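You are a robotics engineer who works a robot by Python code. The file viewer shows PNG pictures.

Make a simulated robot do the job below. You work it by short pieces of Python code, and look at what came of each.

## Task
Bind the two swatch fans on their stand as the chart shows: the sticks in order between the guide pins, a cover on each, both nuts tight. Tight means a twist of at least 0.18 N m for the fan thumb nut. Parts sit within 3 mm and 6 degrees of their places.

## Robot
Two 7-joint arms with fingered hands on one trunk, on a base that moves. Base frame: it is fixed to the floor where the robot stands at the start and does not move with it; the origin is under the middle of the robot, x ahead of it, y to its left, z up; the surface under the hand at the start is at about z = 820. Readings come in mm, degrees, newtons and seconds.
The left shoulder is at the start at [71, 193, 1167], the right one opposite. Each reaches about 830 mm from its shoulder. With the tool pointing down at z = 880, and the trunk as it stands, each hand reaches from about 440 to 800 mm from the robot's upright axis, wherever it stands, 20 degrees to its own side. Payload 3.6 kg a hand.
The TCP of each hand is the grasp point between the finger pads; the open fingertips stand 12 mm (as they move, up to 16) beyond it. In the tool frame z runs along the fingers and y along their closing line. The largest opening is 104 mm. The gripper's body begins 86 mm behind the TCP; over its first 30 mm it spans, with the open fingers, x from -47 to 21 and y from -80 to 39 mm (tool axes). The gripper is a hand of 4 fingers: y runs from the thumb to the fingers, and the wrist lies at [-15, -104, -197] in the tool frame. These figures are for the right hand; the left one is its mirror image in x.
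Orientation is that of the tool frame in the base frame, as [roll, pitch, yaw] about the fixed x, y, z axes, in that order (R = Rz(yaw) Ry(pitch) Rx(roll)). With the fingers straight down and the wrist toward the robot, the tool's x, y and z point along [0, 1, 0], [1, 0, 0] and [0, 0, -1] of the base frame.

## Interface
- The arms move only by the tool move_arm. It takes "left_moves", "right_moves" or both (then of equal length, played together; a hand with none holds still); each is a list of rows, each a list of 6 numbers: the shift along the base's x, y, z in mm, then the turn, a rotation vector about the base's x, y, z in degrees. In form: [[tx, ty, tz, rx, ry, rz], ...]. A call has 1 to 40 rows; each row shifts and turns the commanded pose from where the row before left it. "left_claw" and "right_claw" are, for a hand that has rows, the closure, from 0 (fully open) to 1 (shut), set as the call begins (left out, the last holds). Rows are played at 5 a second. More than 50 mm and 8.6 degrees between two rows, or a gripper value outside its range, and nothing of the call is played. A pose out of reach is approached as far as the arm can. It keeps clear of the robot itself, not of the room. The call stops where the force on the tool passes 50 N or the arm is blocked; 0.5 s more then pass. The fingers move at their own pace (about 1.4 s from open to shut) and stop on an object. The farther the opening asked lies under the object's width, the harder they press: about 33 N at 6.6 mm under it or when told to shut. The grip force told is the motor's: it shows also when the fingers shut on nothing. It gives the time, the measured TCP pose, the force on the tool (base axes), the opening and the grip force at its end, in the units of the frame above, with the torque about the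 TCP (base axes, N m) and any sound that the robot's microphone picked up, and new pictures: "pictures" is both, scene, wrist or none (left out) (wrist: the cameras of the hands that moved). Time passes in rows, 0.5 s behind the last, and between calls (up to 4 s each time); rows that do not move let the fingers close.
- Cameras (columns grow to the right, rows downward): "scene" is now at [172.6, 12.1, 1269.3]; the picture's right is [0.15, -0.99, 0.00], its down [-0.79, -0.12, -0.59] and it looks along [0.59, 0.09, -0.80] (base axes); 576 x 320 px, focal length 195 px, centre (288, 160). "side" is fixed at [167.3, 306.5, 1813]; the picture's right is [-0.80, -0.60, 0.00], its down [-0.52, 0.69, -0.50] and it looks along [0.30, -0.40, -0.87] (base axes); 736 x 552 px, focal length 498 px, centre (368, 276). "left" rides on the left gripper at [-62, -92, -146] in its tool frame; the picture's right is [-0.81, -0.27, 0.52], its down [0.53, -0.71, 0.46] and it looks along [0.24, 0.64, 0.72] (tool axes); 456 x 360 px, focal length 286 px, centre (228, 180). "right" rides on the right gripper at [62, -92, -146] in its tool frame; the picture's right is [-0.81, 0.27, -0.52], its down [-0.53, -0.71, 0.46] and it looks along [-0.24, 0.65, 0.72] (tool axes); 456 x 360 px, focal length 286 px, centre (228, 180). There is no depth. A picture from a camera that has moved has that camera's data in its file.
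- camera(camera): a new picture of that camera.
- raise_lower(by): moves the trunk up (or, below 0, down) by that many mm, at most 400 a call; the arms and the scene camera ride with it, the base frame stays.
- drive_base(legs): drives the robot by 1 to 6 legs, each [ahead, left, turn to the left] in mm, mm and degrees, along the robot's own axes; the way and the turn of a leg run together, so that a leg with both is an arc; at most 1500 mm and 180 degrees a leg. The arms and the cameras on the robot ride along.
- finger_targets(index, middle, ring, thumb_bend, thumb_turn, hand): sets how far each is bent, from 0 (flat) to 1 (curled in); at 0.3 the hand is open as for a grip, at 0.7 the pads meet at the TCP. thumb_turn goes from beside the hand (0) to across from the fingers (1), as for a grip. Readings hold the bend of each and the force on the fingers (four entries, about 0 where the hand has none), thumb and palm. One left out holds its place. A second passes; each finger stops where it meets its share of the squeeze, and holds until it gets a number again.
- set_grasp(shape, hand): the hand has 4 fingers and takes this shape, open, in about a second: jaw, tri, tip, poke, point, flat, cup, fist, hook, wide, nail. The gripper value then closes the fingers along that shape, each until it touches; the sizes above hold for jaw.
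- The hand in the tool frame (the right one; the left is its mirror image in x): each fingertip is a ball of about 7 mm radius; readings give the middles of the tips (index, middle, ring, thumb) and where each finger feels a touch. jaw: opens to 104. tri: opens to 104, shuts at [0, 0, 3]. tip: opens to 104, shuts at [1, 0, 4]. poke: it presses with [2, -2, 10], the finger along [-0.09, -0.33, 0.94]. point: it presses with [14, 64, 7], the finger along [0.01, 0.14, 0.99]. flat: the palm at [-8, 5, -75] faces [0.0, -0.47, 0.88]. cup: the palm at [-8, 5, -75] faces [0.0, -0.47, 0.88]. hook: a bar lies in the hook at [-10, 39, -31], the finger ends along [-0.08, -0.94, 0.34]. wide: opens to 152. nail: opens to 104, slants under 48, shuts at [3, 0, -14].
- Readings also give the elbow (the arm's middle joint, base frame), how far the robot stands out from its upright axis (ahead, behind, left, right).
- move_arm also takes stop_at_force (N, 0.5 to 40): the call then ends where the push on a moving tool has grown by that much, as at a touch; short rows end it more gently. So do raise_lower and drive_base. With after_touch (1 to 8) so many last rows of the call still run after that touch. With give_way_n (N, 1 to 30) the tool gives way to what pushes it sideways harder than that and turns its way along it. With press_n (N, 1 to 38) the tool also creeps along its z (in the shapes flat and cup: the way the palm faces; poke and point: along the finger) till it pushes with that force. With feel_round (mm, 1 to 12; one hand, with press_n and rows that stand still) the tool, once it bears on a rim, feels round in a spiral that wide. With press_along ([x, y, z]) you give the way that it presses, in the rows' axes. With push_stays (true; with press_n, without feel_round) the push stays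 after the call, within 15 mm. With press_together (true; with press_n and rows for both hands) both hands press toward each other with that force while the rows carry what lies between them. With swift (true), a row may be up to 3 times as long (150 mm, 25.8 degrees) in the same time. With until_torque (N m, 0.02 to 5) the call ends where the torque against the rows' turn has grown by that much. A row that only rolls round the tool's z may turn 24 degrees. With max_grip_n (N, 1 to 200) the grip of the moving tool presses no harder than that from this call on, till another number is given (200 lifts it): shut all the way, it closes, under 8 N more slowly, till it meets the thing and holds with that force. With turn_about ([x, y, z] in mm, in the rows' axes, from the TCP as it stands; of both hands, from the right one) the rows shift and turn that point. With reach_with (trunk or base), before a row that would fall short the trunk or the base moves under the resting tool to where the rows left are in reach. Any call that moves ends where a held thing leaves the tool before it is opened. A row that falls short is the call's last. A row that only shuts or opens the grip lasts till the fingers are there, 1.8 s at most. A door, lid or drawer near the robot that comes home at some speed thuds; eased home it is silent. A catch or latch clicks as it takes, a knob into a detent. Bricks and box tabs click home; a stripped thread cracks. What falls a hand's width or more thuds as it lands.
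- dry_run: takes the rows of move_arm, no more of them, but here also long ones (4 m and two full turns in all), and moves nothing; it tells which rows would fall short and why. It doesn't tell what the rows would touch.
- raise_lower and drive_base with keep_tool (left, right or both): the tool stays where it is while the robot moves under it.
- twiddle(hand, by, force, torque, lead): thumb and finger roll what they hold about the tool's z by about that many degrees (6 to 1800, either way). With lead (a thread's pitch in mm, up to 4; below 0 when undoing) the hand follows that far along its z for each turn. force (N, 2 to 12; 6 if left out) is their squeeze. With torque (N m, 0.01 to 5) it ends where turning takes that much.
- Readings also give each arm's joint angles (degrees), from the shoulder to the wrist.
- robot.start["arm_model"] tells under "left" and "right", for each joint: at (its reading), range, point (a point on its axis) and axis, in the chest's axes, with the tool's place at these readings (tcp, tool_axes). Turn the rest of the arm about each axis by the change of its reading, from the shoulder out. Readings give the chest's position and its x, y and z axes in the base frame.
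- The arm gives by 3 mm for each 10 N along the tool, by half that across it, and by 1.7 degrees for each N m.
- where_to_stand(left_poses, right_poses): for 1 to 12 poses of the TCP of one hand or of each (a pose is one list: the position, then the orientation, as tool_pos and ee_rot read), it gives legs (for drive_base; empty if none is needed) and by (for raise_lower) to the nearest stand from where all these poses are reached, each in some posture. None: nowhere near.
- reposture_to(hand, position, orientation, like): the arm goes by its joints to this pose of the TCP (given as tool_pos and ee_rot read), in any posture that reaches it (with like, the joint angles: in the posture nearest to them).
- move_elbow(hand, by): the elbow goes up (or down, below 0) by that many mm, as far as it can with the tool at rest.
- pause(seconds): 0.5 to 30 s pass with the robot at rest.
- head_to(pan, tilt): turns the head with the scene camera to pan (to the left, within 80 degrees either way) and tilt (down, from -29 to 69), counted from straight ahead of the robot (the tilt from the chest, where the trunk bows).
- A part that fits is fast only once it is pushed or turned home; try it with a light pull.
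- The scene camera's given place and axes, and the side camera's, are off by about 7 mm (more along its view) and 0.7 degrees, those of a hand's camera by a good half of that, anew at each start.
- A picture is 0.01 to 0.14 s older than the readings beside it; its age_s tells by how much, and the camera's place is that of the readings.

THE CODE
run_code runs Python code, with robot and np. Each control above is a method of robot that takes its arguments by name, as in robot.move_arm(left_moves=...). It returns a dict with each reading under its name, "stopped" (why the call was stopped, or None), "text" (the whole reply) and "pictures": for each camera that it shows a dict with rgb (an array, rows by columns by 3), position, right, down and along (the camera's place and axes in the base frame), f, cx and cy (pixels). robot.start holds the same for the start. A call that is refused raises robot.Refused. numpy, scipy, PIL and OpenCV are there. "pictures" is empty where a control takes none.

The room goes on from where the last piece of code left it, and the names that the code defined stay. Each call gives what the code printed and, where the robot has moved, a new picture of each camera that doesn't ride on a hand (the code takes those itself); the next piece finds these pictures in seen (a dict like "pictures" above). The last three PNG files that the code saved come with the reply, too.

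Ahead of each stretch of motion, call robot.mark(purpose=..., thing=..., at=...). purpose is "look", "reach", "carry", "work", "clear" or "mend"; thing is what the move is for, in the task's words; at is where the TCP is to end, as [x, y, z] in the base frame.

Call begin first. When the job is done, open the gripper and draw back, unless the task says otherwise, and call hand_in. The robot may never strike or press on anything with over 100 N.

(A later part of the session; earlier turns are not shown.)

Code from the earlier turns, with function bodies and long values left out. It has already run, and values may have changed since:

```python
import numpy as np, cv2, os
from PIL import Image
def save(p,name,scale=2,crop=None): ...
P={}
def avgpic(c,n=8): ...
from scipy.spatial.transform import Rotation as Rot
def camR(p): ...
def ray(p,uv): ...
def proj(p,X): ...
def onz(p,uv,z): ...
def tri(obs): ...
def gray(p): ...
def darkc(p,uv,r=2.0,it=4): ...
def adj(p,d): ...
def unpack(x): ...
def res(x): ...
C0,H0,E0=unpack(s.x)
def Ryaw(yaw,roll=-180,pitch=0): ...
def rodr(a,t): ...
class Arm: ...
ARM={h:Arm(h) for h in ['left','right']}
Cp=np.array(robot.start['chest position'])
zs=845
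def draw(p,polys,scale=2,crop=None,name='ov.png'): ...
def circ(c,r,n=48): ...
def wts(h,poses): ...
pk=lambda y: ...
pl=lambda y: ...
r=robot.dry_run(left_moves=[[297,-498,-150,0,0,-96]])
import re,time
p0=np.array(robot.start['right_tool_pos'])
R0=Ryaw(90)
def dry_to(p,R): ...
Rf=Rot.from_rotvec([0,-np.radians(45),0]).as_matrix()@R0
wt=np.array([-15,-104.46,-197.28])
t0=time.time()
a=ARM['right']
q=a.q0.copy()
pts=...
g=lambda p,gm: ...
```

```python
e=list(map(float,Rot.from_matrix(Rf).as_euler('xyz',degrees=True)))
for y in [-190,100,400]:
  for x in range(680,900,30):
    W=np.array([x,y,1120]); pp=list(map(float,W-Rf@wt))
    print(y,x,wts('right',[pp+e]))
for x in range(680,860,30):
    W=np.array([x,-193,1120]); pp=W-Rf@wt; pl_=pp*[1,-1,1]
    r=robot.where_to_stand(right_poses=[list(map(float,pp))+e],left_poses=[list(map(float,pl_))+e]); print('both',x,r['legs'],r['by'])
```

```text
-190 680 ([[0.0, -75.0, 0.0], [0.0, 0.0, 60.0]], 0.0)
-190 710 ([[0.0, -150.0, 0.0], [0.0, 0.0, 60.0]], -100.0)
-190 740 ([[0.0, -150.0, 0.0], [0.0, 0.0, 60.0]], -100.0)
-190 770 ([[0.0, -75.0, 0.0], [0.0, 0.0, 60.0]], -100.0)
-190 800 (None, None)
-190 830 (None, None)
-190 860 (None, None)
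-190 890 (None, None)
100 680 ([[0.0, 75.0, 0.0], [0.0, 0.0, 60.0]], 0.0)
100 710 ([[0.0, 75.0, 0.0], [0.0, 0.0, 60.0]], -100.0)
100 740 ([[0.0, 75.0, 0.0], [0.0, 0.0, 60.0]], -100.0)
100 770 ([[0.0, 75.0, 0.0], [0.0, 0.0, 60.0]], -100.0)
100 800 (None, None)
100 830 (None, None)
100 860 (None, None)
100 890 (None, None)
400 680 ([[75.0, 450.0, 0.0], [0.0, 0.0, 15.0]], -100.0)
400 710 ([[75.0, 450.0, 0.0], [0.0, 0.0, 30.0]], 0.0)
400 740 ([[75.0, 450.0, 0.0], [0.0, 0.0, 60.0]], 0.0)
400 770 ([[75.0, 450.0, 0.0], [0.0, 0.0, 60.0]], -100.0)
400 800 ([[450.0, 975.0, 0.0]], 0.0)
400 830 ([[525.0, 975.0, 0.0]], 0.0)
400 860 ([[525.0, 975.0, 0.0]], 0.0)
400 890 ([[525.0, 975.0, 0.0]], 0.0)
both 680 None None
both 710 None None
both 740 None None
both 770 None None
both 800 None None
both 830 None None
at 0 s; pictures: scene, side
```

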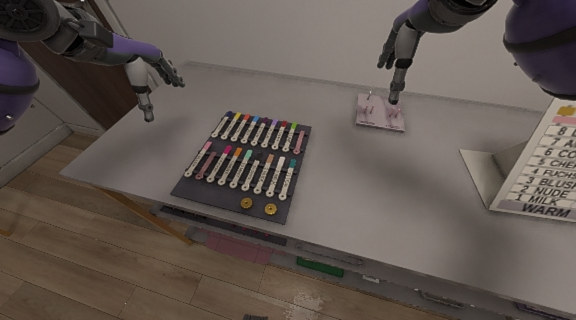

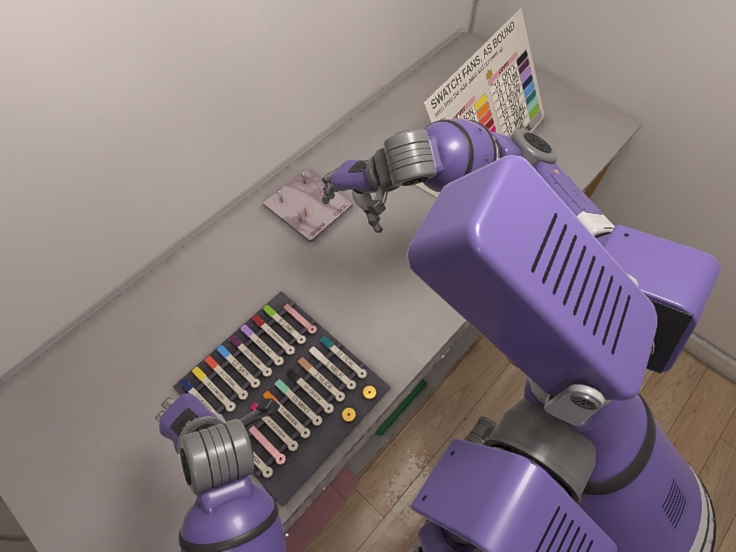

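```python
TH=-5.9
def Rz(a): return Rot.from_euler('z',a,degrees=True).as_matrix()
def Ry(a): return Rot.from_euler('y',a,degrees=True).as_matrix()
def chest(bx,by,h,dz):
    R=Rz(h); return R@np.array([52.7-0.2*dz,0,1176.8+dz])+[bx,by,0], R@Ry(28.26-0.05*dz)
def Rtool(yaw,tilt=0):  # tilt: wrist toward tool -x (nail end)
    return Ryaw(yaw)@Ry(tilt)
A=ARM['right']
def ik_pref(p,R,q,ch,n=8,qpref=None):
    pc=ch[1].T@(p-ch[0]); Rc=ch[1].T@R
    q,ok=A.ik(pc,Rc,q)
    if not ok: return q,False
    mid=A.lim.mean(1); half=np.diff(A.lim,axis=1)[:,0]/2
    for k in range(n):
        pp,RR,pts,axs=A.fk(q,True); J=np.vstack([np.cross(axs,pp-pts).T/300,axs.T]); nv=np.linalg.svd(J)[2][-1]
        x=(q-mid)/half; gq=x**5/half
        st=-np.clip(2500*(gq@nv),-4,4)
        if abs(st)<.1: break
        q2,ok2=A.ik(pc,Rc,q+st*nv)
        if ok2: q=q2
    return q,True
def elbow(q,ch): return ch[1]@A.fk(q,True)[2][3]+ch[0]
rng=np.random.default_rng(0)
def allsol(p,R,ch,n=25):
    out=[]
    for i in range(n):
        q,ok=ik_pref(p,R,rng.uniform(A.lim[:,0],A.lim[:,1]),ch,40)
        if ok and not any(np.abs(q-o).max()<12 for o in out): out.append(q)
    return out
for (bx,by,h,dz) in [(10,-150,60,-100),(10,-150,60,0)]:
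  ch=chest(bx,by,h,dz); print('shoulder',ch[1]@A.pt[1]+ch[0])
  for tilt in [0,20]:
    print('--',bx,by,h,dz,tilt)
    for nm,p,yaw in [('navy',[596,287,zs],174),('teal',[425,47,zs],174),('warm',[772,-185,zs],-6),('cool',[763,-264,zs],-6)]:
        for q in allsol(np.array(p),Rtool(yaw,tilt),ch): print(nm,q.round(),elbow(q,ch).round())
```

```text
shoulder [ 221.51 -168.86 1065.83]
-- 10 -150 60 -100 0
navy [129. -17. 105.  73. -62. -75. -88.] [ 320.  128. 1091.]
navy [-27. 142.  28.  73. -33.  25. 154.] [ 496.  -58. 1168.]
navy [  87.   36.  -24.   73. -125.   80.  166.] [485. -62. 935.]
navy [111.  51. -73.  73.  83. -57.  -4.] [ 524.  -97. 1027.]
navy [-41. 131.  59.  73. 110. -38.  -7.] [ 521.  -88. 1111.]
navy [136. -14. 116.  73. 110.  68.  89.] [ 328.  121. 1121.]
navy [ 97.  46. -48.  73.  70. -68.  -7.] [512. -87. 980.]
navy [ 144.   46. -132.   73.  -60.   33.  169.] [ 515.  -80. 1131.]
warm [ 112.   24.   80.   58. -109.  -87.   75.] [ 488.  -11. 1017.]
warm [-14. 121.  -4.  58. -67.  86. -49.] [ 522. -184. 1154.]
warm [-14. 117.   5.  58. 104. -90. 133.] [ 524. -199. 1142.]
warm [ 120.   78.  -91.   58.   64. -112.  131.] [ 527. -239. 1060.]
warm [ 120.   23.   91.   58.   57.   80. -101.] [ 488.   -5. 1050.]
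warm [ 125.   78.  -98.   58. -114.  111.  -49.] [ 527. -239. 1065.]
cool [ 103.   90.  -74.   65. -117.  109.  -53.] [ 507. -299. 1063.]
cool [  4. 118. -24.  65. -69.  79. -51.] [ 510. -232. 1171.]
cool [ 109.   29.   80.   65. -104.  -83.   65.] [ 499.  -37. 1005.]
cool [ 119.   28.   90.   65.   60.   74. -112.] [ 501.  -28. 1045.]
cool [  -7.   90.   36.   65.   64. -109.  127.] [ 507. -299. 1064.]
cool [ 103.   90.  -74.   65.   63. -109.  127.] [ 507. -299. 1063.]
cool [  -7.   90.   35.   65. -116.  109.  -53.] [ 507. -299. 1064.]
cool [  74.   90.  -45.   65. -117.  110.  -53.] [ 507. -299. 1063.]
cool [  48.   90.  -19.   65. -117.  110.  -53.] [ 506. -299. 1062.]
-- 10 -150 60 -100 20
navy [-41. 139.  41.  53. -13.  47. 140.] [ 509.  -52. 1113.]
navy [129.  -1. 114.  53. 112.  83. 107.] [ 396.   90. 1088.]
navy [-53. 133.  73.  53. 136. -53. -27.] [ 519.  -71. 1071.]
navy [104.  45. -57.  53.  98. -68. -18.] [ 512.  -69. 1002.]
navy [ 99.  41. -42.  53.  87. -74. -18.] [504. -61. 982.]
navy [112.  -2.  76.  53. -32. -98. -62.] [ 389.   91. 1014.]
navy [102.  44. -52.  53. -85.  70. 162.] [510. -67. 996.]
navy [ 92.  30. -12.  53.  62. -87. -22.] [477. -31. 948.]
teal [ 27. 127. -28. 133.   2.  12. 116.] [ 467. -261. 1237.]
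teal [155. -10. 126. 133.  97.  88.  47.] [ 334.   84. 1213.]
teal [  20.  136.  -28.  133. -134.  -17. -105.] [ 456. -219. 1267.]
teal [  3.  67.  34. 133.  91. -65.  10.] [ 458. -345.  961.]
teal [ 70. 104. -53. 133. 108. -32.   3.] [ 479. -339. 1120.]
warm [  4. 119. -13.  82. -89.  78. -18.] [ 509. -224. 1179.]
warm [  89.   87.  -61.   82. -125.  108.  -27.] [ 511. -289. 1055.]
warm [  -3.   95.   23.   82.   63. -103.  157.] [ 513. -284. 1083.]
warm [  99.   87.  -72.   82.   56. -108.  154.] [ 511. -288. 1057.]
warm [  5. 116. -11.  82.  88. -81. 162.] [ 510. -234. 1170.]
warm [ 108.   10.   81.   82.   79.   69. -103.] [439.  43. 988.]
warm [   8.  105.    1.   82. -106.   93.  -20.] [ 513. -268. 1125.]
warm [101.  11.  74.  82. -94. -75.  76.] [439.  31. 960.]
cool [ 114.   16.   90.   88.   77.   56. -114.] [ 463.   25. 1020.]
cool [ 99.  17.  78.  88. -87. -72.  64.] [458.   3. 953.]
cool [ 23. 119. -37.  88. -92.  71. -20.] [ 489. -269. 1194.]
cool [  61.  103.  -50.   88. -112.   92.  -25.] [ 485. -330. 1120.]
cool [ 29. 115. -37.  88.  84. -75. 160.] [ 489. -285. 1181.]
cool [162.  31. 127.  88. 151. -32. 133.] [ 484.  -79. 1212.]
cool [ -22.   78.   56.   88.   46. -109.  144.] [ 478. -346. 1029.]
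cool [ -32.   79.   63.   88. -131.  107.  -34.] [ 479. -346. 1040.]
shoulder [ 211.95 -185.4  1167.33]
-- 10 -150 60 0 0
navy [ 85.  40. -49.  60.  69. -57. -16.] [ 481.  -83. 1044.]
navy [117. -10. 115.  60. 119.  61.  90.] [ 343.   98. 1147.]
navy [-60. 138.  58.  60. 121. -28. -19.] [ 501.  -64. 1160.]
navy [  89.   42.  -59.   60. -105.   53.  166.] [ 489.  -85. 1060.]
navy [-51. 145.  34.  60. -24.  21. 142.] [ 487.  -38. 1194.]
navy [  79.   34.  -31.   60. -123.   64.  160.] [ 462.  -72. 1017.]
navy [ 77.  29. -21.  60.  50. -68. -24.] [ 449.  -62. 1003.]
navy [ 95.  44. -71.  60.  82. -48. -13.] [ 496.  -86. 1080.]
teal [ -7. 105.  -3. 136.  27. -29.  66.] [ 508. -275. 1218.]
teal [  8.  53.   9. 136.  51. -68.   8.] [ 414. -342.  986.]
teal [ -8.  93.   5. 136.  40. -36.  45.] [ 499. -311. 1165.]
teal [  13.   89.  -14.  136. -137.   39. -140.] [ 494. -321. 1146.]
teal [  80.   90.  -82.  136. -138.   39. -138.] [ 495. -318. 1152.]
teal [  52.   90.  -54.  136. -137.   39. -139.] [ 495. -319. 1151.]
teal [ 66.  90. -68. 136.  43. -39.  41.] [ 495. -318. 1151.]
teal [  -7.   95.    3.  136. -141.   35. -132.] [ 501. -307. 1173.]
teal [  19.   21.   20.  136. -137.   94.  164.] [ 306. -264.  879.]
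teal [142. -10. 144. 136. 130.  73.  21.] [ 327.   87. 1271.]
teal [ 137.  -16.  138.  136.  -48.  -80. -153.] [ 300.  106. 1242.]
teal [ -8. 111.  -4. 136.  18. -26.  78.] [ 509. -254. 1240.]
teal [ 31.  89. -32. 136.  43. -39.  41.] [ 495. -319. 1149.]
warm [ 105.   68. -100.   43. -104.   96.  -48.] [ 522. -206. 1129.]
warm [ 95.  27.  81.  43. -98. -87.  89.] [ 480.  -59. 1066.]
warm [-50. 122.  18.  43. 115. -80. 131.] [ 525. -166. 1174.]
warm [-49. 124.  11.  43. -59.  78. -50.] [ 524. -157. 1178.]
warm [102.  27.  95.  43.  64.  80. -89.] [ 484.  -49. 1092.]
warm [101.  68. -92.  43.  71. -97. 132.] [ 521. -208. 1123.]
cool [  93.   81.  -87.   54. -109.   94.  -49.] [ 511. -275. 1135.]
cool [-35. 115.  -1.  54. -65.  72. -50.] [ 522. -213. 1200.]
cool [ 91.  29.  84.  54. -96. -81.  77.] [ 482.  -75. 1052.]
cool [  97.   29.   92.   54.   73.   76. -102.] [ 486.  -66. 1074.]
cool [-36. 111.   8.  54. 106. -76. 132.] [ 521. -229. 1192.]
-- 10 -150 60 0 20
navy [ 93.  31. -44.  28. -90.  66. 143.] [ 465.  -29. 1069.]
navy [100.   8.  74.  28. -24. -80. -59.] [ 420.   31. 1078.]
navy [ 94.  31. -46.  28.  92. -65. -37.] [ 466.  -30. 1070.]
navy [103.  34. -86.  28. -51.  57. 139.] [ 476.  -32. 1095.]
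navy [109.   9. 111.  28. 120.  73. 113.] [ 425.   36. 1106.]
navy [ 90.  25. -15.  28.  63. -73. -39.] [ 453.  -19. 1055.]
teal [ -7. 113. -10. 123.   1.   4. 106.] [ 508. -251. 1247.]
teal [ -5.  81.   9. 123.  88. -36.   4.] [ 479. -341. 1113.]
teal [  5.  96. -11. 123.  97. -19.   2.] [ 500. -308. 1183.]
teal [136.  -3. 137. 123. 110.  82.  41.] [ 368.   75. 1244.]
teal [  -9.  118.  -11.  123. -123.   -7. -128.] [ 507. -230. 1263.]
teal [ -9. 117. -11. 123.  54.   6.  56.] [ 507. -233. 1261.]
teal [ 133.   -6.  134.  123.  -68.  -87. -137.] [ 355.   87. 1228.]
teal [  6.  61.  11. 123.  80. -56.   1.] [ 437. -349. 1022.]
teal [ -7. 114. -10. 123.  15.   4.  93.] [ 508. -247. 1250.]
warm [ 90.  11.  83.  71. -94. -67.  89.] [ 422.    2. 1030.]
warm [-33. 118.   6.  71. -88.  69. -14.] [ 522. -198. 1214.]
warm [109.  13. 107.  71.  55.  49. -83.] [ 441.   21. 1110.]
warm [ 95.  11.  90.  71.  78.  62. -90.] [ 426.   12. 1051.]
warm [  99.   79.  -94.   71. -120.   92.  -19.] [ 514. -263. 1136.]
warm [-34. 115.  12.  71.  87. -73. 166.] [ 522. -210. 1206.]
cool [  56.   90.  -55.   78. -119.   86.  -21.] [ 495. -319. 1154.]
cool [-10. 106. -11.  78.  80. -70. 166.] [ 509. -273. 1214.]
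cool [ 83.  90. -82.  78.  60. -86. 159.] [ 495. -319. 1154.]
cool [ -5.  89.   6.  78.  60. -87. 159.] [ 494. -321. 1151.]
cool [  -5.   89.    6.   78. -120.   87.  -21.] [ 494. -320. 1152.]
cool [ 79.  16.  79.  78. -77. -72.  78.] [427. -44. 988.]
cool [-14. 112. -15.  78. -93.  63. -14.] [ 513. -248. 1230.]
cool [  75.   90.  -75.   78. -120.   86.  -21.] [ 495. -319. 1154.]
cool [  90.   15.   89.   78.   90.   61. -103.] [ 436.  -17. 1028.]
cool [140.  37. 140.  78. 148. -30. 144.] [ 503.  -90. 1235.]
at 0 s; pictures: none, as the robot has not moved
```

```python
RT=Rz(TH)
def T2B(u,v,z=0): return RT@np.array([u,v,z])
def ik_swivel(p,R,ch,qs,zpref=-90):
    # elbow about zpref below the shoulder-wrist line's level, on the outer side
    pc=ch[1].T@(p-ch[0]); Rc=ch[1].T@R
    q,ok=A.ik(pc,Rc,qs,it=100)
    if not ok: return q,False
    def cost(q):
        mid=A.lim.mean(1); half=np.diff(A.lim,axis=1)[:,0]/2
        ez=elbow(q,ch)[2]
        return (((q-mid)/half)**6).sum()+(max(q[1]-45,0)/30)**4+(max(1000-ez,0)/60)**2+(max(35-abs(q[5]),0)/20)**2
    for k in range(30):
        pp,RR,pts,axs=A.fk(q,True); J=np.vstack([np.cross(axs,pp-pts).T/300,axs.T]); nv=np.linalg.svd(J)[2][-1]
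        g=(cost(q+nv*.5)-cost(q-nv*.5)); 
        q2,ok2=A.ik(pc,Rc,q-np.sign(g)*3*nv)
        if ok2 and cost(q2)<cost(q): q=q2
        else: break
    return q,True
keys=[('navy',[596,287,zs],174),('cov2',[569,32,zs],174),('blush',[452,302,zs],174),('teal',[425,47,zs],174),('teal+',[425,47,zs+50],174),('warm',[772,-185,zs],-6),('cool',[763,-264,zs],-6),('cool+',[763,-264,zs+45],-6)]
for (u,v,h,dz,tilt) in [(28,-100,30,0,0),(28,-100,30,-50,0),(28,-100,30,-50,15),(28,-100,40,-50,0),(28,-50,35,-50,0),(28,-150,35,-50,0),(28,-100,20,-50,20),(70,-100,25,-50,0)]:
    b=T2B(u,v); ch=chest(b[0],b[1],h,dz); print('--',u,v,h,dz,tilt,'shoulder',(ch[1]@A.pt[1]+ch[0]).round())
    for nm,p,yaw in keys:
        q,ok=ik_swivel(np.array(p),Rtool(yaw,tilt),ch,[80,45,-50,80,65,-70,0 if yaw>90 else 120]); print('  ',nm,ok,q.round(),elbow(q,ch).round())
```

```text
-- 28 -100 30 0 0 shoulder [ 175. -234. 1167.]
   navy False [101.  -8. -55.  16.  74. -53. -42.] [ 399.  -28. 1094.]
   cov2 True [ 79.  49. -58.  95.  77. -57. -18.] [ 443. -332. 1039.]
   blush True [ 96.   6. -77.  68.  61. -54.   7.] [ 429.  -92. 1052.]
   teal True [ 75.  51. -65. 124.  55. -59.  13.] [ 431. -348. 1028.]
   teal+ True [ 84.  53. -66. 128.  61. -63.  17.] [ 447. -346. 1059.]
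   warm False [ 102.   26.  -69.   25.   39. -102.  121.] [ 477. -191. 1097.]
   cool True [103.  30. -75.  17.  45. -95. 114.] [ 480. -211. 1100.]
   cool+ True [ 110.   37.  -92.   30.   60. -100.  119.] [ 486. -244. 1130.]
-- 28 -100 30 -50 0 shoulder [ 183. -229. 1117.]
   navy True [106.   1. -66.  35.  79. -57. -28.] [ 437.  -57. 1050.]
   cov2 True [ 87.  52. -57. 101.  79. -62. -14.] [ 458. -337. 1011.]
   blush True [103.   8. -77.  75.  63. -59.  12.] [ 450.  -92. 1026.]
   teal True [ 85.  53. -65. 130.  60. -64.  18.] [ 453. -345. 1006.]
   teal+ True [ 95.  54. -66. 132.  68. -67.  21.] [ 466. -341. 1039.]
   warm False [113.  18. -72.   5.  39. -98. 112.] [ 481. -137. 1083.]
   cool True [ 115.   42.  -97.   39.   65. -101.  123.] [ 493. -264. 1089.]
   cool+ True [ 122.   43. -101.   42.   67. -105.  122.] [ 494. -271. 1115.]
-- 28 -100 30 -50 15 shoulder [ 183. -229. 1117.]
   navy False [111.  -9. -52.   5.  86. -66. -46.] [ 408.  -14. 1081.]
   cov2 True [ 88.  49. -57.  88.  96. -67. -21.] [ 464. -319. 1010.]
   blush True [102.   8. -73.  65.  81. -57.   1.] [ 449.  -92. 1022.]
   teal True [ 82.  54. -61. 120.  80. -60.   8.] [ 448. -350. 1001.]
   teal+ True [ 88.  54. -58. 122.  85. -65.  12.] [ 457. -346. 1020.]
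   warm True [ 113.   39.  -93.   53.   56. -101.  145.] [ 494. -251. 1081.]
   cool True [ 111.   53.  -91.   65.   54. -100.  143.] [ 480. -324. 1082.]
   cool+ True [ 119.   54.  -96.   67.   57. -103.  142.] [ 480. -328. 1109.]
-- 28 -100 40 -50 0 shoulder [ 203. -199. 1117.]
   navy True [101.  21. -62.  57.  73. -60. -16.] [ 478.  -81. 1026.]
   cov2 True [ 63.  61. -30. 109.  77. -66. -14.] [ 457. -334.  993.]
   blush True [ 99.  23. -72.  87.  58. -62.  18.] [ 478.  -91. 1013.]
   teal True [ 60.  63. -39. 137.  59. -67.  17.] [ 451. -342.  991.]
   teal+ True [ 65.  61. -32. 139.  66. -76.  18.] [ 459. -329.  993.]
   warm True [ 116.   47. -100.   41.   69. -103.  129.] [ 515. -211. 1093.]
   cool True [ 116.   61.  -98.   53.   67. -102.  128.] [ 504. -284. 1097.]
   cool+ True [ 123.   62. -101.   55.   67. -106.  126.] [ 503. -289. 1118.]
-- 28 -50 35 -50 0 shoulder [ 199. -165. 1117.]
   navy True [100.  23. -65.  66.  74. -60. -14.] [ 487.  -84. 1023.]
   cov2 True [ 62.  62. -30. 110.  80. -66. -18.] [ 438. -325.  994.]
   blush True [ 99.  24. -74.  95.  59. -62.  19.] [ 485.  -90. 1014.]
   teal True [ 53.  64. -32. 139.  62. -67.  11.] [ 422. -342.  987.]
   teal+ False [ 71.  69. -41. 141.  72. -67.  15.] [ 444. -341. 1032.]
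   warm True [ 116.   47.  -98.   43.   67. -102.  126.] [ 509. -199. 1092.]
   cool True [ 115.   59.  -97.   52.   64. -100.  124.] [ 495. -265. 1095.]
   cool+ True [ 123.   60. -101.   54.   65. -104.  122.] [ 494. -270. 1118.]
-- 28 -150 35 -50 0 shoulder [ 188. -264. 1117.]
   navy False [108.  -3. -62.  23.  77. -56. -32.] [ 415.  -55. 1061.]
   cov2 True [ 87.  51. -57.  99.  77. -62. -10.] [ 473. -343. 1011.]
   blush True [103.   5. -75.  65.  63. -58.   9.] [ 436.  -92. 1030.]
   teal True [ 88.  52. -68. 126.  58. -63.  23.] [ 473. -343. 1011.]
   teal+ True [ 98.  52. -69. 128.  66. -66.  25.] [ 484. -339. 1044.]
   warm False [ 109.   29.  -69.   26.   40. -108.  122.] [ 493. -207. 1068.]
   cool True [ 116.   43.  -99.   39.   68. -102.  126.] [ 500. -279. 1091.]
   cool+ True [ 122.   44. -103.   42.   70. -106.  126.] [ 501. -286. 1117.]
-- 28 -100 20 -50 20 shoulder [ 159. -256. 1117.]
   navy False [102. -12. -53.  25.  80. -69. -33.] [ 401.  -74. 1038.]
   cov2 True [ 95.  31. -61.  72.  98. -73. -27.] [ 449. -298. 1006.]
   blush True [104. -11. -74.  41.  94. -58. -15.] [ 401.  -73. 1039.]
   teal True [ 92.  40. -70. 109.  88. -60.   2.] [ 435. -348. 1001.]
   teal+ True [ 97.  40. -67. 111.  92. -64.   6.] [ 444. -346. 1022.]
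   warm True [ 108.   21.  -79.   42.   39. -101.  141.] [ 465. -237. 1056.]
   cool True [ 109.   37.  -86.   59.   45. -100.  144.] [ 461. -320. 1064.]
   cool+ True [ 118.   38.  -94.   61.   53. -101.  144.] [ 464. -326. 1101.]
-- 70 -100 25 -50 0 shoulder [ 213. -247. 1117.]
   navy True [107.  -4. -74.  41.  80. -55. -20.] [ 467.  -75. 1050.]
   cov2 True [ 92.  47. -67. 106.  76. -60.  -5.] [ 492. -350. 1017.]
   blush True [104.  -0. -81.  75.  61. -58.  17.] [ 472.  -92. 1032.]
   teal True [ 92.  45. -76. 132.  55. -65.  27.] [ 493. -339. 1009.]
   teal+ True [103.  45. -76. 134.  64. -67.  30.] [ 507. -334. 1049.]
   warm True [ 118.   27. -105.   40.   74. -104.  133.] [ 525. -228. 1096.]
   cool True [ 119.   42. -104.   56.   71. -103.  134.] [ 520. -310. 1103.]
   cool+ True [ 127.   42. -110.   58.   76. -106.  133.] [ 519. -314. 1134.]
at 0 s; pictures: none, as the robot has not moved
```

```python
LOG=[]
def brief(r,h='right'):
    print('t',r['t'],'stop',r['stopped'],'pos',r[h+'_tool_pos'],'rot',r[h+'_ee_rot'],'F',r[h+'_ft_force'],'w',r[h+'_width'],'g',r[h+'_grasp_force'])
    print('  q',r[h+'_joint angles'],'elb',r[h+'_elbow'],'tips',r[h+'_fingertips'],'ff',r[h+'_finger forces'])
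robot.mark(purpose='reach',thing='stick 1 MILK',at=[508,175,1066])
r=robot.drive_base(legs=[[26,-88,0],[0,0,42]]); print(r['text'])
robot.mark(purpose='look',thing='sticks and stand',at=list(map(float,r['right_tool_pos'])))
r=robot.head_to(pan=-40,tilt=50); print(r['text'])
V=[]
def snap(tag,n=1,c='right'):
    ims=[]
    for i in range(n):
        rr=robot.camera(camera=c); p=rr['pictures'][c]; a=p['rgb'].astype(np.float32); ims.append(a)
    m=np.mean([a.mean() for a in ims]); f=np.mean([a*m/a.mean() for a in ims],0)
    q=dict(p); q['f32']=f; q['rgb']=np.clip(f+.5,0,255).astype(np.uint8); q['tag']=tag; q['read']={k:v for k,v in rr.items() if k!='pictures'}
    if c=='right': V.append(q)
    return q
p=snap('afterdrive',3); save(p,'r.png',3); print({k:v for k,v in p.items() if k not in('rgb','f32')})
```

```text
t: 3.5
left_tool_pos: [165.0, 467.5, 1017.1]
left_ee_rot: [-179.9, 0.0, 132.7]
left_ft_force: [0.5, 0.6, 1.2]
left_wrist_torque: [0.01, 0.02, -0.03]
left_width: 103.4
left_grasp_force: 0.0
left_shape: jaw
left_bend: [0.3, 0.3, 0.3, 0.3, 0.97]
left_finger forces: [0.0, 0.1, 0.0, 0.0, 0.0, 0.0]
left_fingertips: [[-6.2, 58.3, 2.6], [11.0, 58.2, 4.3], [28.7, 59.8, 0.8], [0.1, -59.6, 2.6]]
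left_joint angles: [61.6, 64.1, -11.1, 123.4, 60.4, -92.5, 34.5]
left_elbow: [-170.5, 374.0, 1063.4]
right_tool_pos: [505.6, 181.7, 1065.5]
right_ee_rot: [-180.0, 0.0, 132.8]
right_ft_force: [-0.5, -0.2, 0.3]
right_wrist_torque: [0.0, 0.01, 0.03]
right_width: 103.5
right_grasp_force: 0.1
right_shape: jaw
right_bend: [0.3, 0.3, 0.3, 0.3, 0.97]
right_finger forces: [0.1, 0.0, 0.0, 0.1, 0.0, 0.0]
right_fingertips: [[6.2, 57.3, 2.3], [-11.1, 59.6, 4.3], [-28.2, 58.9, 0.0], [-0.4, -59.7, 2.6]]
right_joint angles: [104.5, 39.2, -53.8, 114.0, -124.9, 103.0, -121.8]
right_elbow: [518.9, -142.5, 1122.4]
trunk travel left (down, up): [-400.0, 136.0]
robot x, y, heading: [25.9, -85.1, 42.7]
stands out: [611.0, 260.0, 549.0, 446.0]
chest position: [65.6, -52.5, 1175.6]
chest axes: [[0.6463, 0.5985, -0.4734], [-0.6794, 0.7338, 0.0001], [0.3474, 0.3216, 0.8808]]
head pan, tilt: [8.9, 53.5]
t: 5.1
left_tool_pos: [164.7, 467.6, 1017.0]
left_ee_rot: [-179.9, 0.0, 132.7]
left_ft_force: [-0.5, 0.1, 0.1]
left_wrist_torque: [0.03, 0.01, 0.04]
left_width: 103.4
left_grasp_force: 0.0
left_shape: jaw
left_bend: [0.3, 0.3, 0.3, 0.3, 0.97]
left_finger forces: [0.0, 0.1, 0.0, 0.0, 0.1, 0.1]
left_fingertips: [[-6.2, 58.3, 2.6], [11.0, 58.2, 4.3], [28.7, 59.8, 0.8], [0.1, -59.6, 2.6]]
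left_joint angles: [61.6, 64.1, -11.1, 123.4, 60.4, -92.5, 34.5]
left_elbow: [-170.5, 374.0, 1063.4]
right_tool_pos: [505.4, 181.8, 1065.5]
right_ee_rot: [-180.0, 0.0, 132.8]
right_ft_force: [-0.1, 0.1, 0.4]
right_wrist_torque: [0.02, -0.02, 0.02]
right_width: 103.5
right_grasp_force: 0.1
right_shape: jaw
right_bend: [0.3, 0.3, 0.3, 0.3, 0.97]
right_finger forces: [0.0, 0.1, 0.0, 0.0, 0.1, 0.0]
right_fingertips: [[6.2, 57.3, 2.3], [-11.1, 59.6, 4.3], [-28.2, 58.9, 0.0], [-0.4, -59.7, 2.6]]
right_joint angles: [104.5, 39.2, -53.8, 114.0, -124.9, 102.9, -121.8]
right_elbow: [518.9, -142.5, 1122.4]
trunk travel left (down, up): [-400.0, 136.0]
robot x, y, heading: [25.9, -85.1, 42.7]
stands out: [611.0, 260.0, 549.0, 446.0]
chest position: [65.5, -52.4, 1175.6]
chest axes: [[0.6461, 0.5987, -0.4734], [-0.6797, 0.7335, 0.0], [0.3472, 0.3218, 0.8808]]
head pan, tilt: [-39.9, 50.0]
{'position': array([ 394.1,  163.1, 1211.8]), 'right': array([ 0.75, -0.41,  0.52]), 'down': array([-0.16, -0.88, -0.46]), 'along': array([ 0.64,  0.26, -0.72]), 'f': 286.4, 'cx': 228.0, 'cy': 180.0, 'age_s': 0.099, 'tag': 'afterdrive', 'read': {'stopped': None, 'text': 'taken', 'taken': ''}}
at 5 s; pictures: scene, side, r.png
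```

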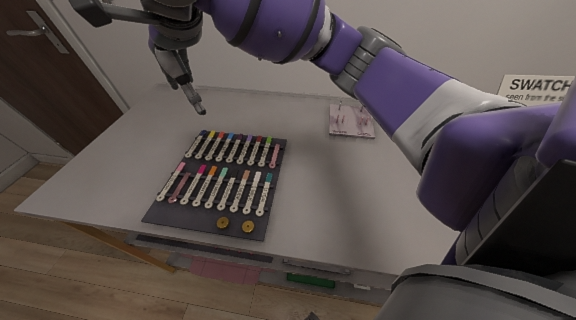

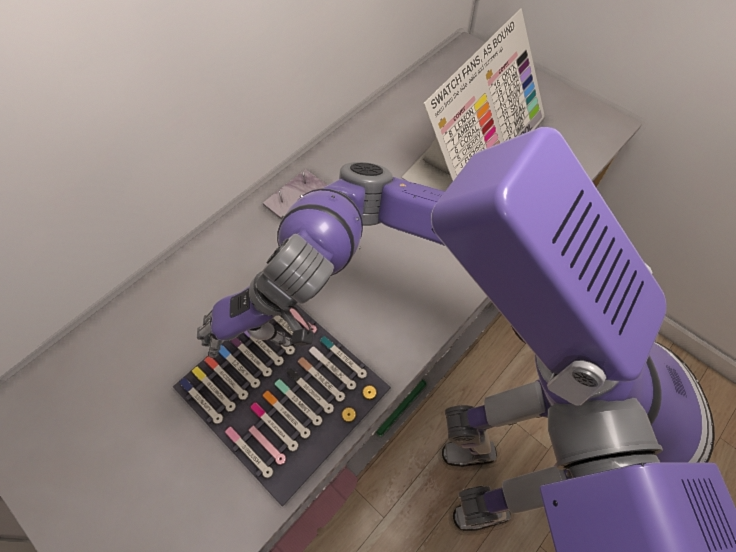

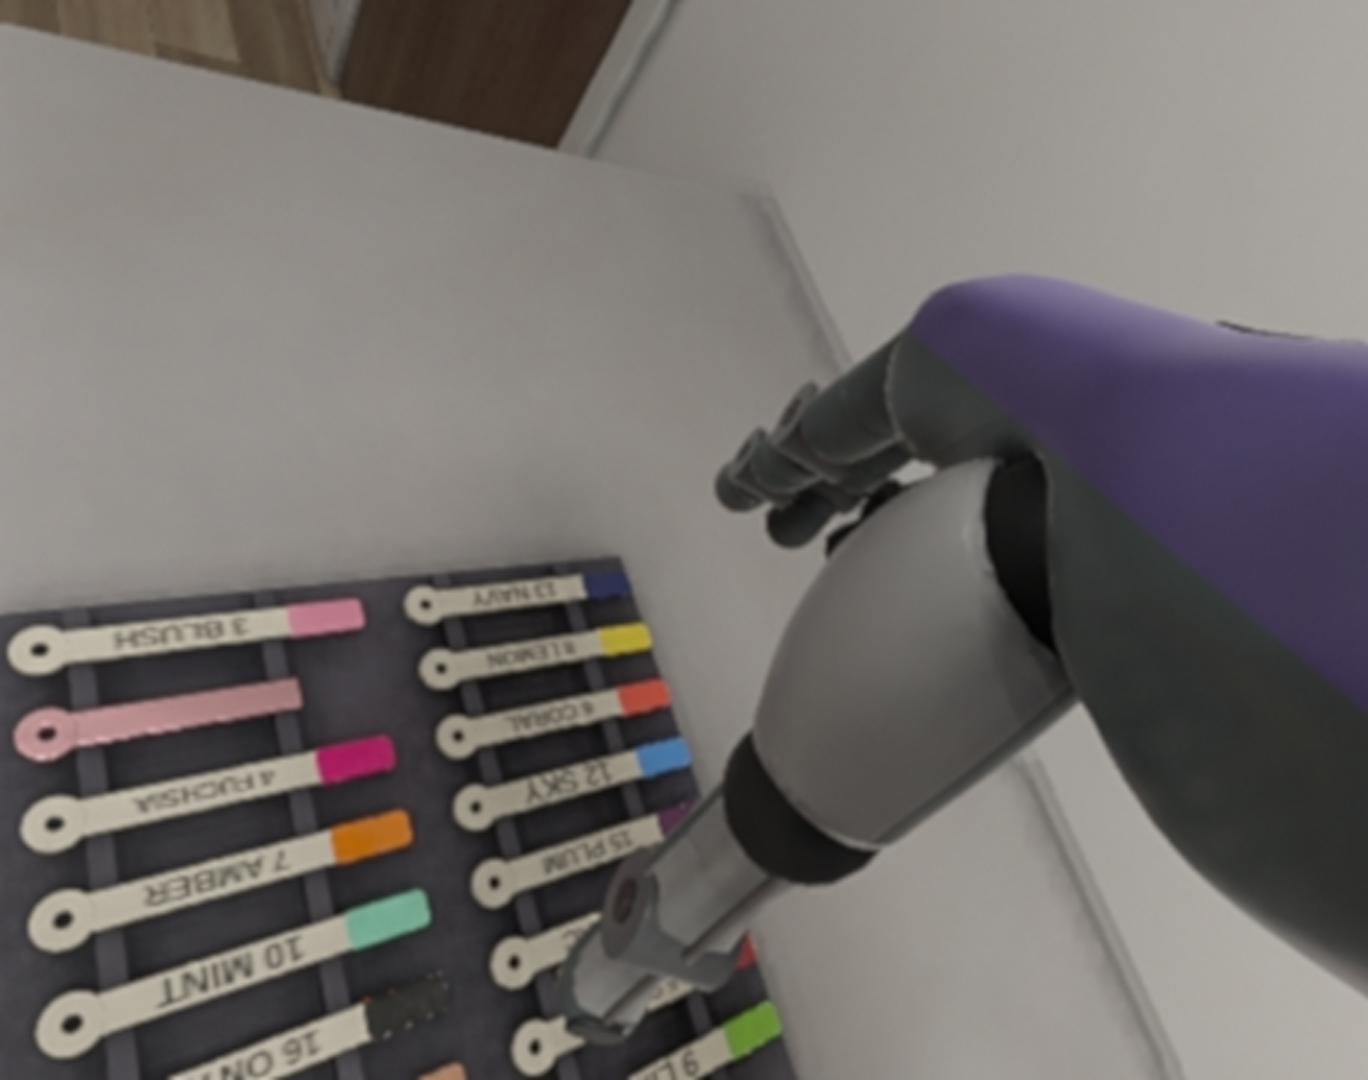

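```python
ps=avgpic('side',5); save(ps,'chart.png',8,(415,0,560,190))
CH=(np.array(r['chest position']),np.array(r['chest axes']).T); print('shoulder',CH[1]@A.pt[1]+CH[0])
keys2=keys+[('nutA',[354,133,836],174),('nutB',[348,73,836],174),('nutw',[814,-189,870],90),('nutc',[806,-268,870],90)]
for tilt in [0,10]:
  for nm,p,yaw in keys2:
    q,ok=ik_swivel(np.array(p),Rtool(yaw,tilt),CH,[80,45,-50,80,65,-70,0 if yaw>90 else 120],0); print('  ',tilt,nm,ok,q.round(),elbow(q,CH).round())
for p,yaw,tl in [([450,85,960],165,20),([450,100,950],160,20)]:
    q,ok=ik_swivel(np.array(p),Rtool(yaw,tl),CH,[80,45,-50,80,65,-70,0]); print(ok,q.round(),elbow(q,CH).round())
```

```text
side noise 0.65144336
shoulder [ 209.33 -181.7  1166.13]
   0 navy True [ 91.  26. -61.  61.  70. -56. -16.] [ 482.  -83. 1047.]
   0 cov2 True [ 41.  57. -14. 108.  71. -66. -19.] [ 434. -324. 1000.]
   0 blush True [ 89.  27. -71.  89.  53. -59.  19.] [ 479.  -92. 1034.]
   0 teal True [ 33.  59. -22. 136.  52. -65.   9.] [ 418. -344.  998.]
   0 teal+ True [ 38.  57. -15. 140.  58. -75.  11.] [ 426. -332.  997.]
   0 warm True [105.  52. -94.  42.  67. -99. 130.] [ 518. -205. 1116.]
   0 cool True [101.  64. -89.  53.  64. -97. 129.] [ 505. -274. 1120.]
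   0 cool+ True [ 115.   67. -103.   57.   69. -100.  129.] [ 506. -283. 1152.]
   0 nutA True [ 74.  51. -72. 134.  36. -66.  40.] [ 482. -234. 1020.]
   0 nutB False [ 54.  58. -54. 141.  36. -66.  31.] [ 450. -300. 1004.]
   0 nutw True [ 48.  54.   8.  76.  32. -73.  26.] [ 447. -309. 1006.]
   0 nutc True [ 25.  74.   7.  75.  55. -56.  32.] [ 431. -386. 1081.]
   10 navy True [ 92.  22. -55.  48.  80. -60. -25.] [ 475.  -64. 1050.]
   10 cov2 True [ 46.  55. -15. 100.  82. -70. -23.] [ 441. -311. 1000.]
   10 blush True [ 88.  27. -67.  84.  66. -56.  11.] [ 478.  -96. 1030.]
   10 teal True [ 33.  59. -18. 130.  66. -63.   4.] [ 418. -345.  999.]
   10 teal+ True [ 37.  57. -12. 133.  70. -73.   7.] [ 425. -335.  999.]
   10 warm True [102.  59. -89.  59.  59. -98. 145.] [ 512. -245. 1114.]
   10 cool True [  61.   58.  -20.   67.   23. -109.  126.] [ 471. -293. 1034.]
   10 cool+ True [  67.   65.  -29.   71.   32. -112.  128.] [ 479. -307. 1068.]
   10 nutA True [ 67.  52. -62. 130.  48. -60.  32.] [ 471. -254. 1009.]
   10 nutB True [ 44.  58. -41. 139.  48. -62.  24.] [ 433. -320.  995.]
   10 nutw True [ 42.  57.  10.  74.  44. -66.  28.] [ 439. -330. 1014.]
   10 nutc True [ 83.  91. -77.  72.  86. -33.  33.] [ 440. -394. 1157.]
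True [ 55.  56. -18. 126.  80. -76.  20.] [ 461. -297. 1019.]
True [ 56.  55. -21. 126.  74. -75.  27.] [ 461. -289. 1014.]
at 5 s; pictures: chart.png
```

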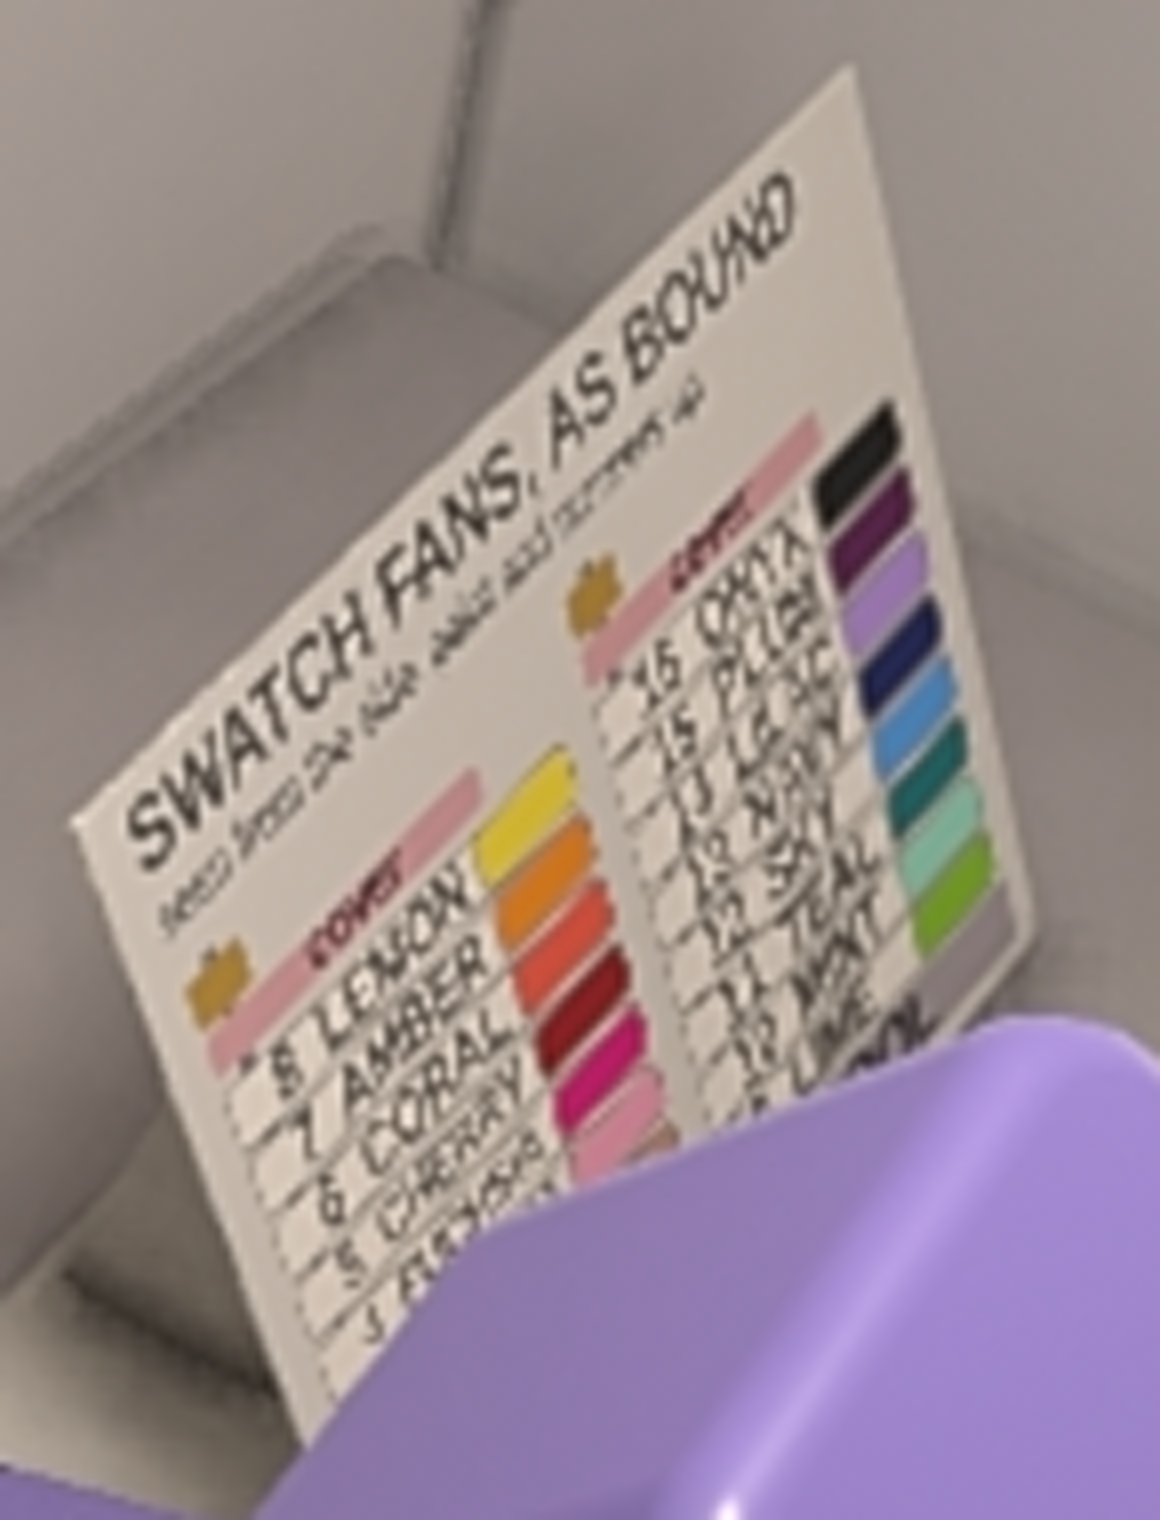

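```python
sc1=avgpic('scene',3)
print('chart top-left',tri([(C0['side'],(424,102.7)),(sc1,(503,75))]))
Rh=Rtool(163,20); eh=list(map(float,Rot.from_matrix(Rh).as_euler('xyz',degrees=True)))
qh,ok=A.ik(CH[1].T@(np.array([450,95,960])-CH[0]),CH[1].T@Rh,[75,60,-50,126,85,-60,30]); print(ok,qh,elbow(qh,CH))
robot.mark(purpose='reach',thing='stick 1 MILK',at=[450,95,960])
r=robot.set_grasp(shape='tip',hand='right'); brief(r)
try:
    r=robot.reposture_to(hand='right',position=[450,95,960],orientation=eh,like=list(map(float,qh))); brief(r)
    p=snap('hover0',3); p['r']=r; save(p,'r.png',3); print(p['position'],r['right_bend'],r['chest position'])
except robot.Refused as e: print('refused',e)
```

```text
scene noise 0.53796643
chart top-left [ 582.82 -436.53 1083.75]
True [ 75.95  68.85 -46.51 125.53  83.6  -59.41  26.16] [ 483.66 -313.9  1091.92]
t 6.0 stop None pos [505.4, 181.8, 1065.5] rot [-180.0, 0.0, 132.8] F [0.6, -0.6, -0.1] w 103.1 g 0.0
  q [104.5, 39.2, -53.8, 114.1, -124.9, 103.0, -121.8] elb [518.9, -142.5, 1122.4] tips [[0.8, 58.2, 4.0], [-8.4, -2.6, -46.2], [-24.9, -6.9, -51.4], [-0.4, -59.7, 2.6]] ff [0.0, 0.1, 0.1, 0.0, 0.0, 0.1]
t 10.8 stop None pos [449.9, 94.8, 959.9] rot [-179.9, -19.9, 162.9] F [0.3, 0.4, -0.6] w 104.2 g 0.1
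  q [75.2, 68.5, -46.1, 125.5, 83.1, -59.6, 26.2] elb [482.1, -310.9, 1094.6] tips [[-0.1, 57.7, 1.7], [-9.7, -4.1, -46.8], [-24.6, -6.9, -54.5], [0.1, -60.6, 2.2]] ff [0.0, 0.1, 0.1, 0.1, 0.1, 0.0]
[ 413.9    8.5 1119.5] [0.3, 0.93, 0.95, 0.3, 0.97] [64.7, -52.3, 1178.4]
at 11 s; pictures: scene, side, r.png
```

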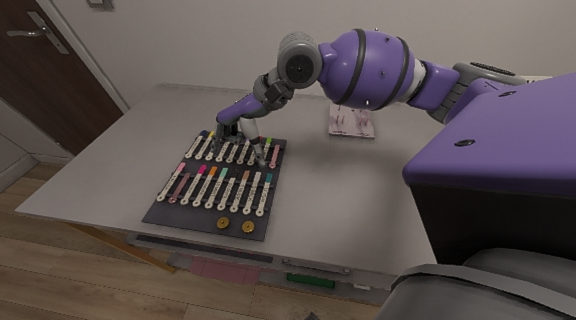

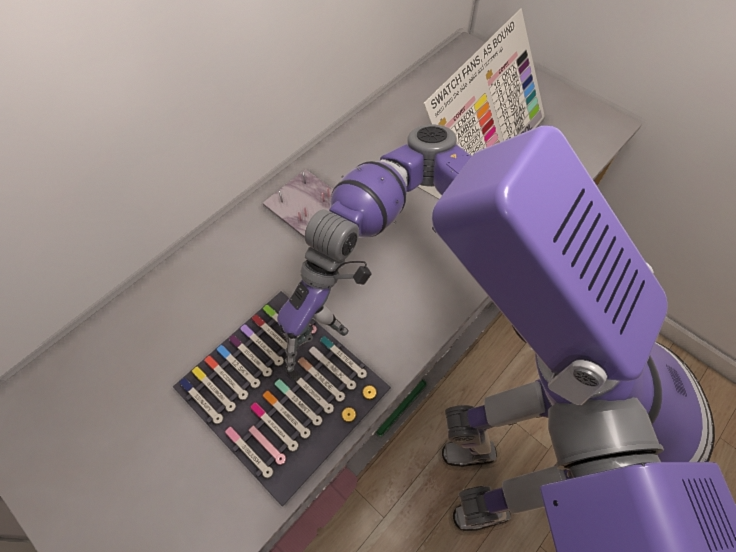

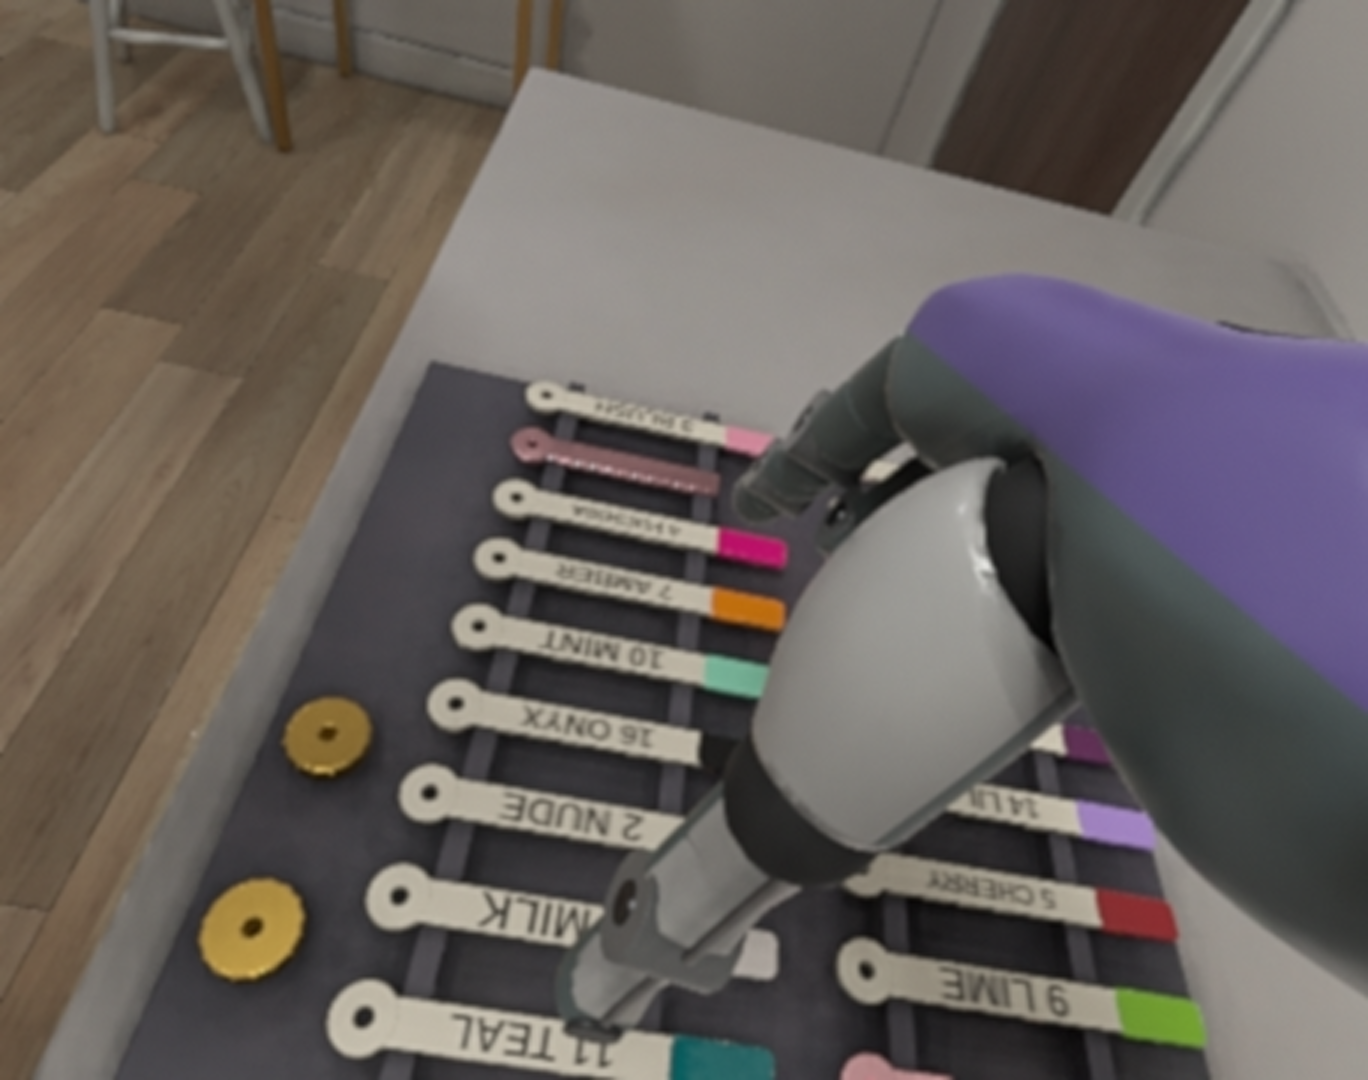

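```python
save(V[-1],'z.png',10,(55,225,200,360))
from scipy.interpolate import CubicSpline, PchipInterpolator
def rows_from(poses):
    out=[]
    for (pa,Ra),(pb,Rb) in zip(poses[:-1],poses[1:]):
        out.append([float(x) for x in np.r_[pb-pa,np.degrees(Rot.from_matrix(Rb@Ra.T).as_rotvec())]])
    return out
def path(way,vmax=42,wmax=8.0,acc=3,dec=3,nmin=2):
    # way: list of [x,y,z,yaw,tilt]; smooth curve through them, eased at both ends
    W=np.array(way,float)
    seg=np.maximum(np.linalg.norm(np.diff(W[:,:3],axis=0),axis=1)/vmax,np.linalg.norm(np.diff(W[:,3:],axis=0),axis=1)/wmax)
    s=np.r_[0,np.cumsum(np.maximum(seg,1e-3))]; f=PchipInterpolator(s,W,axis=0)
    ss=np.linspace(0,s[-1],600); D=f(ss)
    d=np.maximum(np.linalg.norm(np.diff(D[:,:3],axis=0),axis=1)/vmax,np.linalg.norm(np.diff(D[:,3:],axis=0),axis=1)/wmax); L=np.r_[0,np.cumsum(d+1e-9)]
    n=nmin
    while True:
        i=np.arange(n); v=np.minimum(1,np.minimum((i+1)/acc,(n-i)/dec))
        if v.sum()>=L[-1]: break
        n+=1
    t=np.r_[0,np.cumsum(v)]/v.sum()*L[-1]
    return f(np.interp(t,L,ss))
def poses_of(D): return [(d[:3],Rtool(d[3],d[4])) for d in D]
cur=[449.9,94.8,959.9,162.9,19.9]
for tilt in [0,10]:
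  for tgt in ([772,-185],[763,-264]):
    way=[cur,[428,79,842,174,tilt],[428,79,880,174,tilt]]
    for f in np.linspace(0,1,9)[1:]: way.append([428+(tgt[0]-428)*f,79+(tgt[1]-79)*f,890,174-180*f,tilt])
    way.append([*tgt,840,-6,tilt])
    rr=robot.dry_run(right_moves=rows_from(poses_of(np.array(way)))); print(tilt,tgt,rr['text'])
print(rr.keys())
```

```text
0 [772, -185] every row is in reach
right fingertips at the last pose, as now bent (base frame): [[766.0, -242.0, 838.0], [763.0, -180.0, 887.0], [748.0, -175.0, 895.0], [778.0, -125.0, 838.0]]
0 [763, -264] every row is in reach
right fingertips at the last pose, as now bent (base frame): [[757.0, -322.0, 838.0], [755.0, -259.0, 887.0], [739.0, -254.0, 895.0], [769.0, -204.0, 838.0]]
10 [772, -185] every row is in reach
right fingertips at the last pose, as now bent (base frame): [[766.0, -243.0, 838.0], [755.0, -179.0, 885.0], [739.0, -174.0, 890.0], [779.0, -125.0, 838.0]]
10 [763, -264] every row is in reach
right fingertips at the last pose, as now bent (base frame): [[758.0, -322.0, 838.0], [747.0, -258.0, 885.0], [730.0, -254.0, 890.0], [770.0, -204.0, 838.0]]
dict_keys(['stopped', 'text', 'every row is in reach', 'right fingertips at the last pose, as now bent (base frame)', 'pictures'])
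at 11 s; pictures: scene, side, z.png
```

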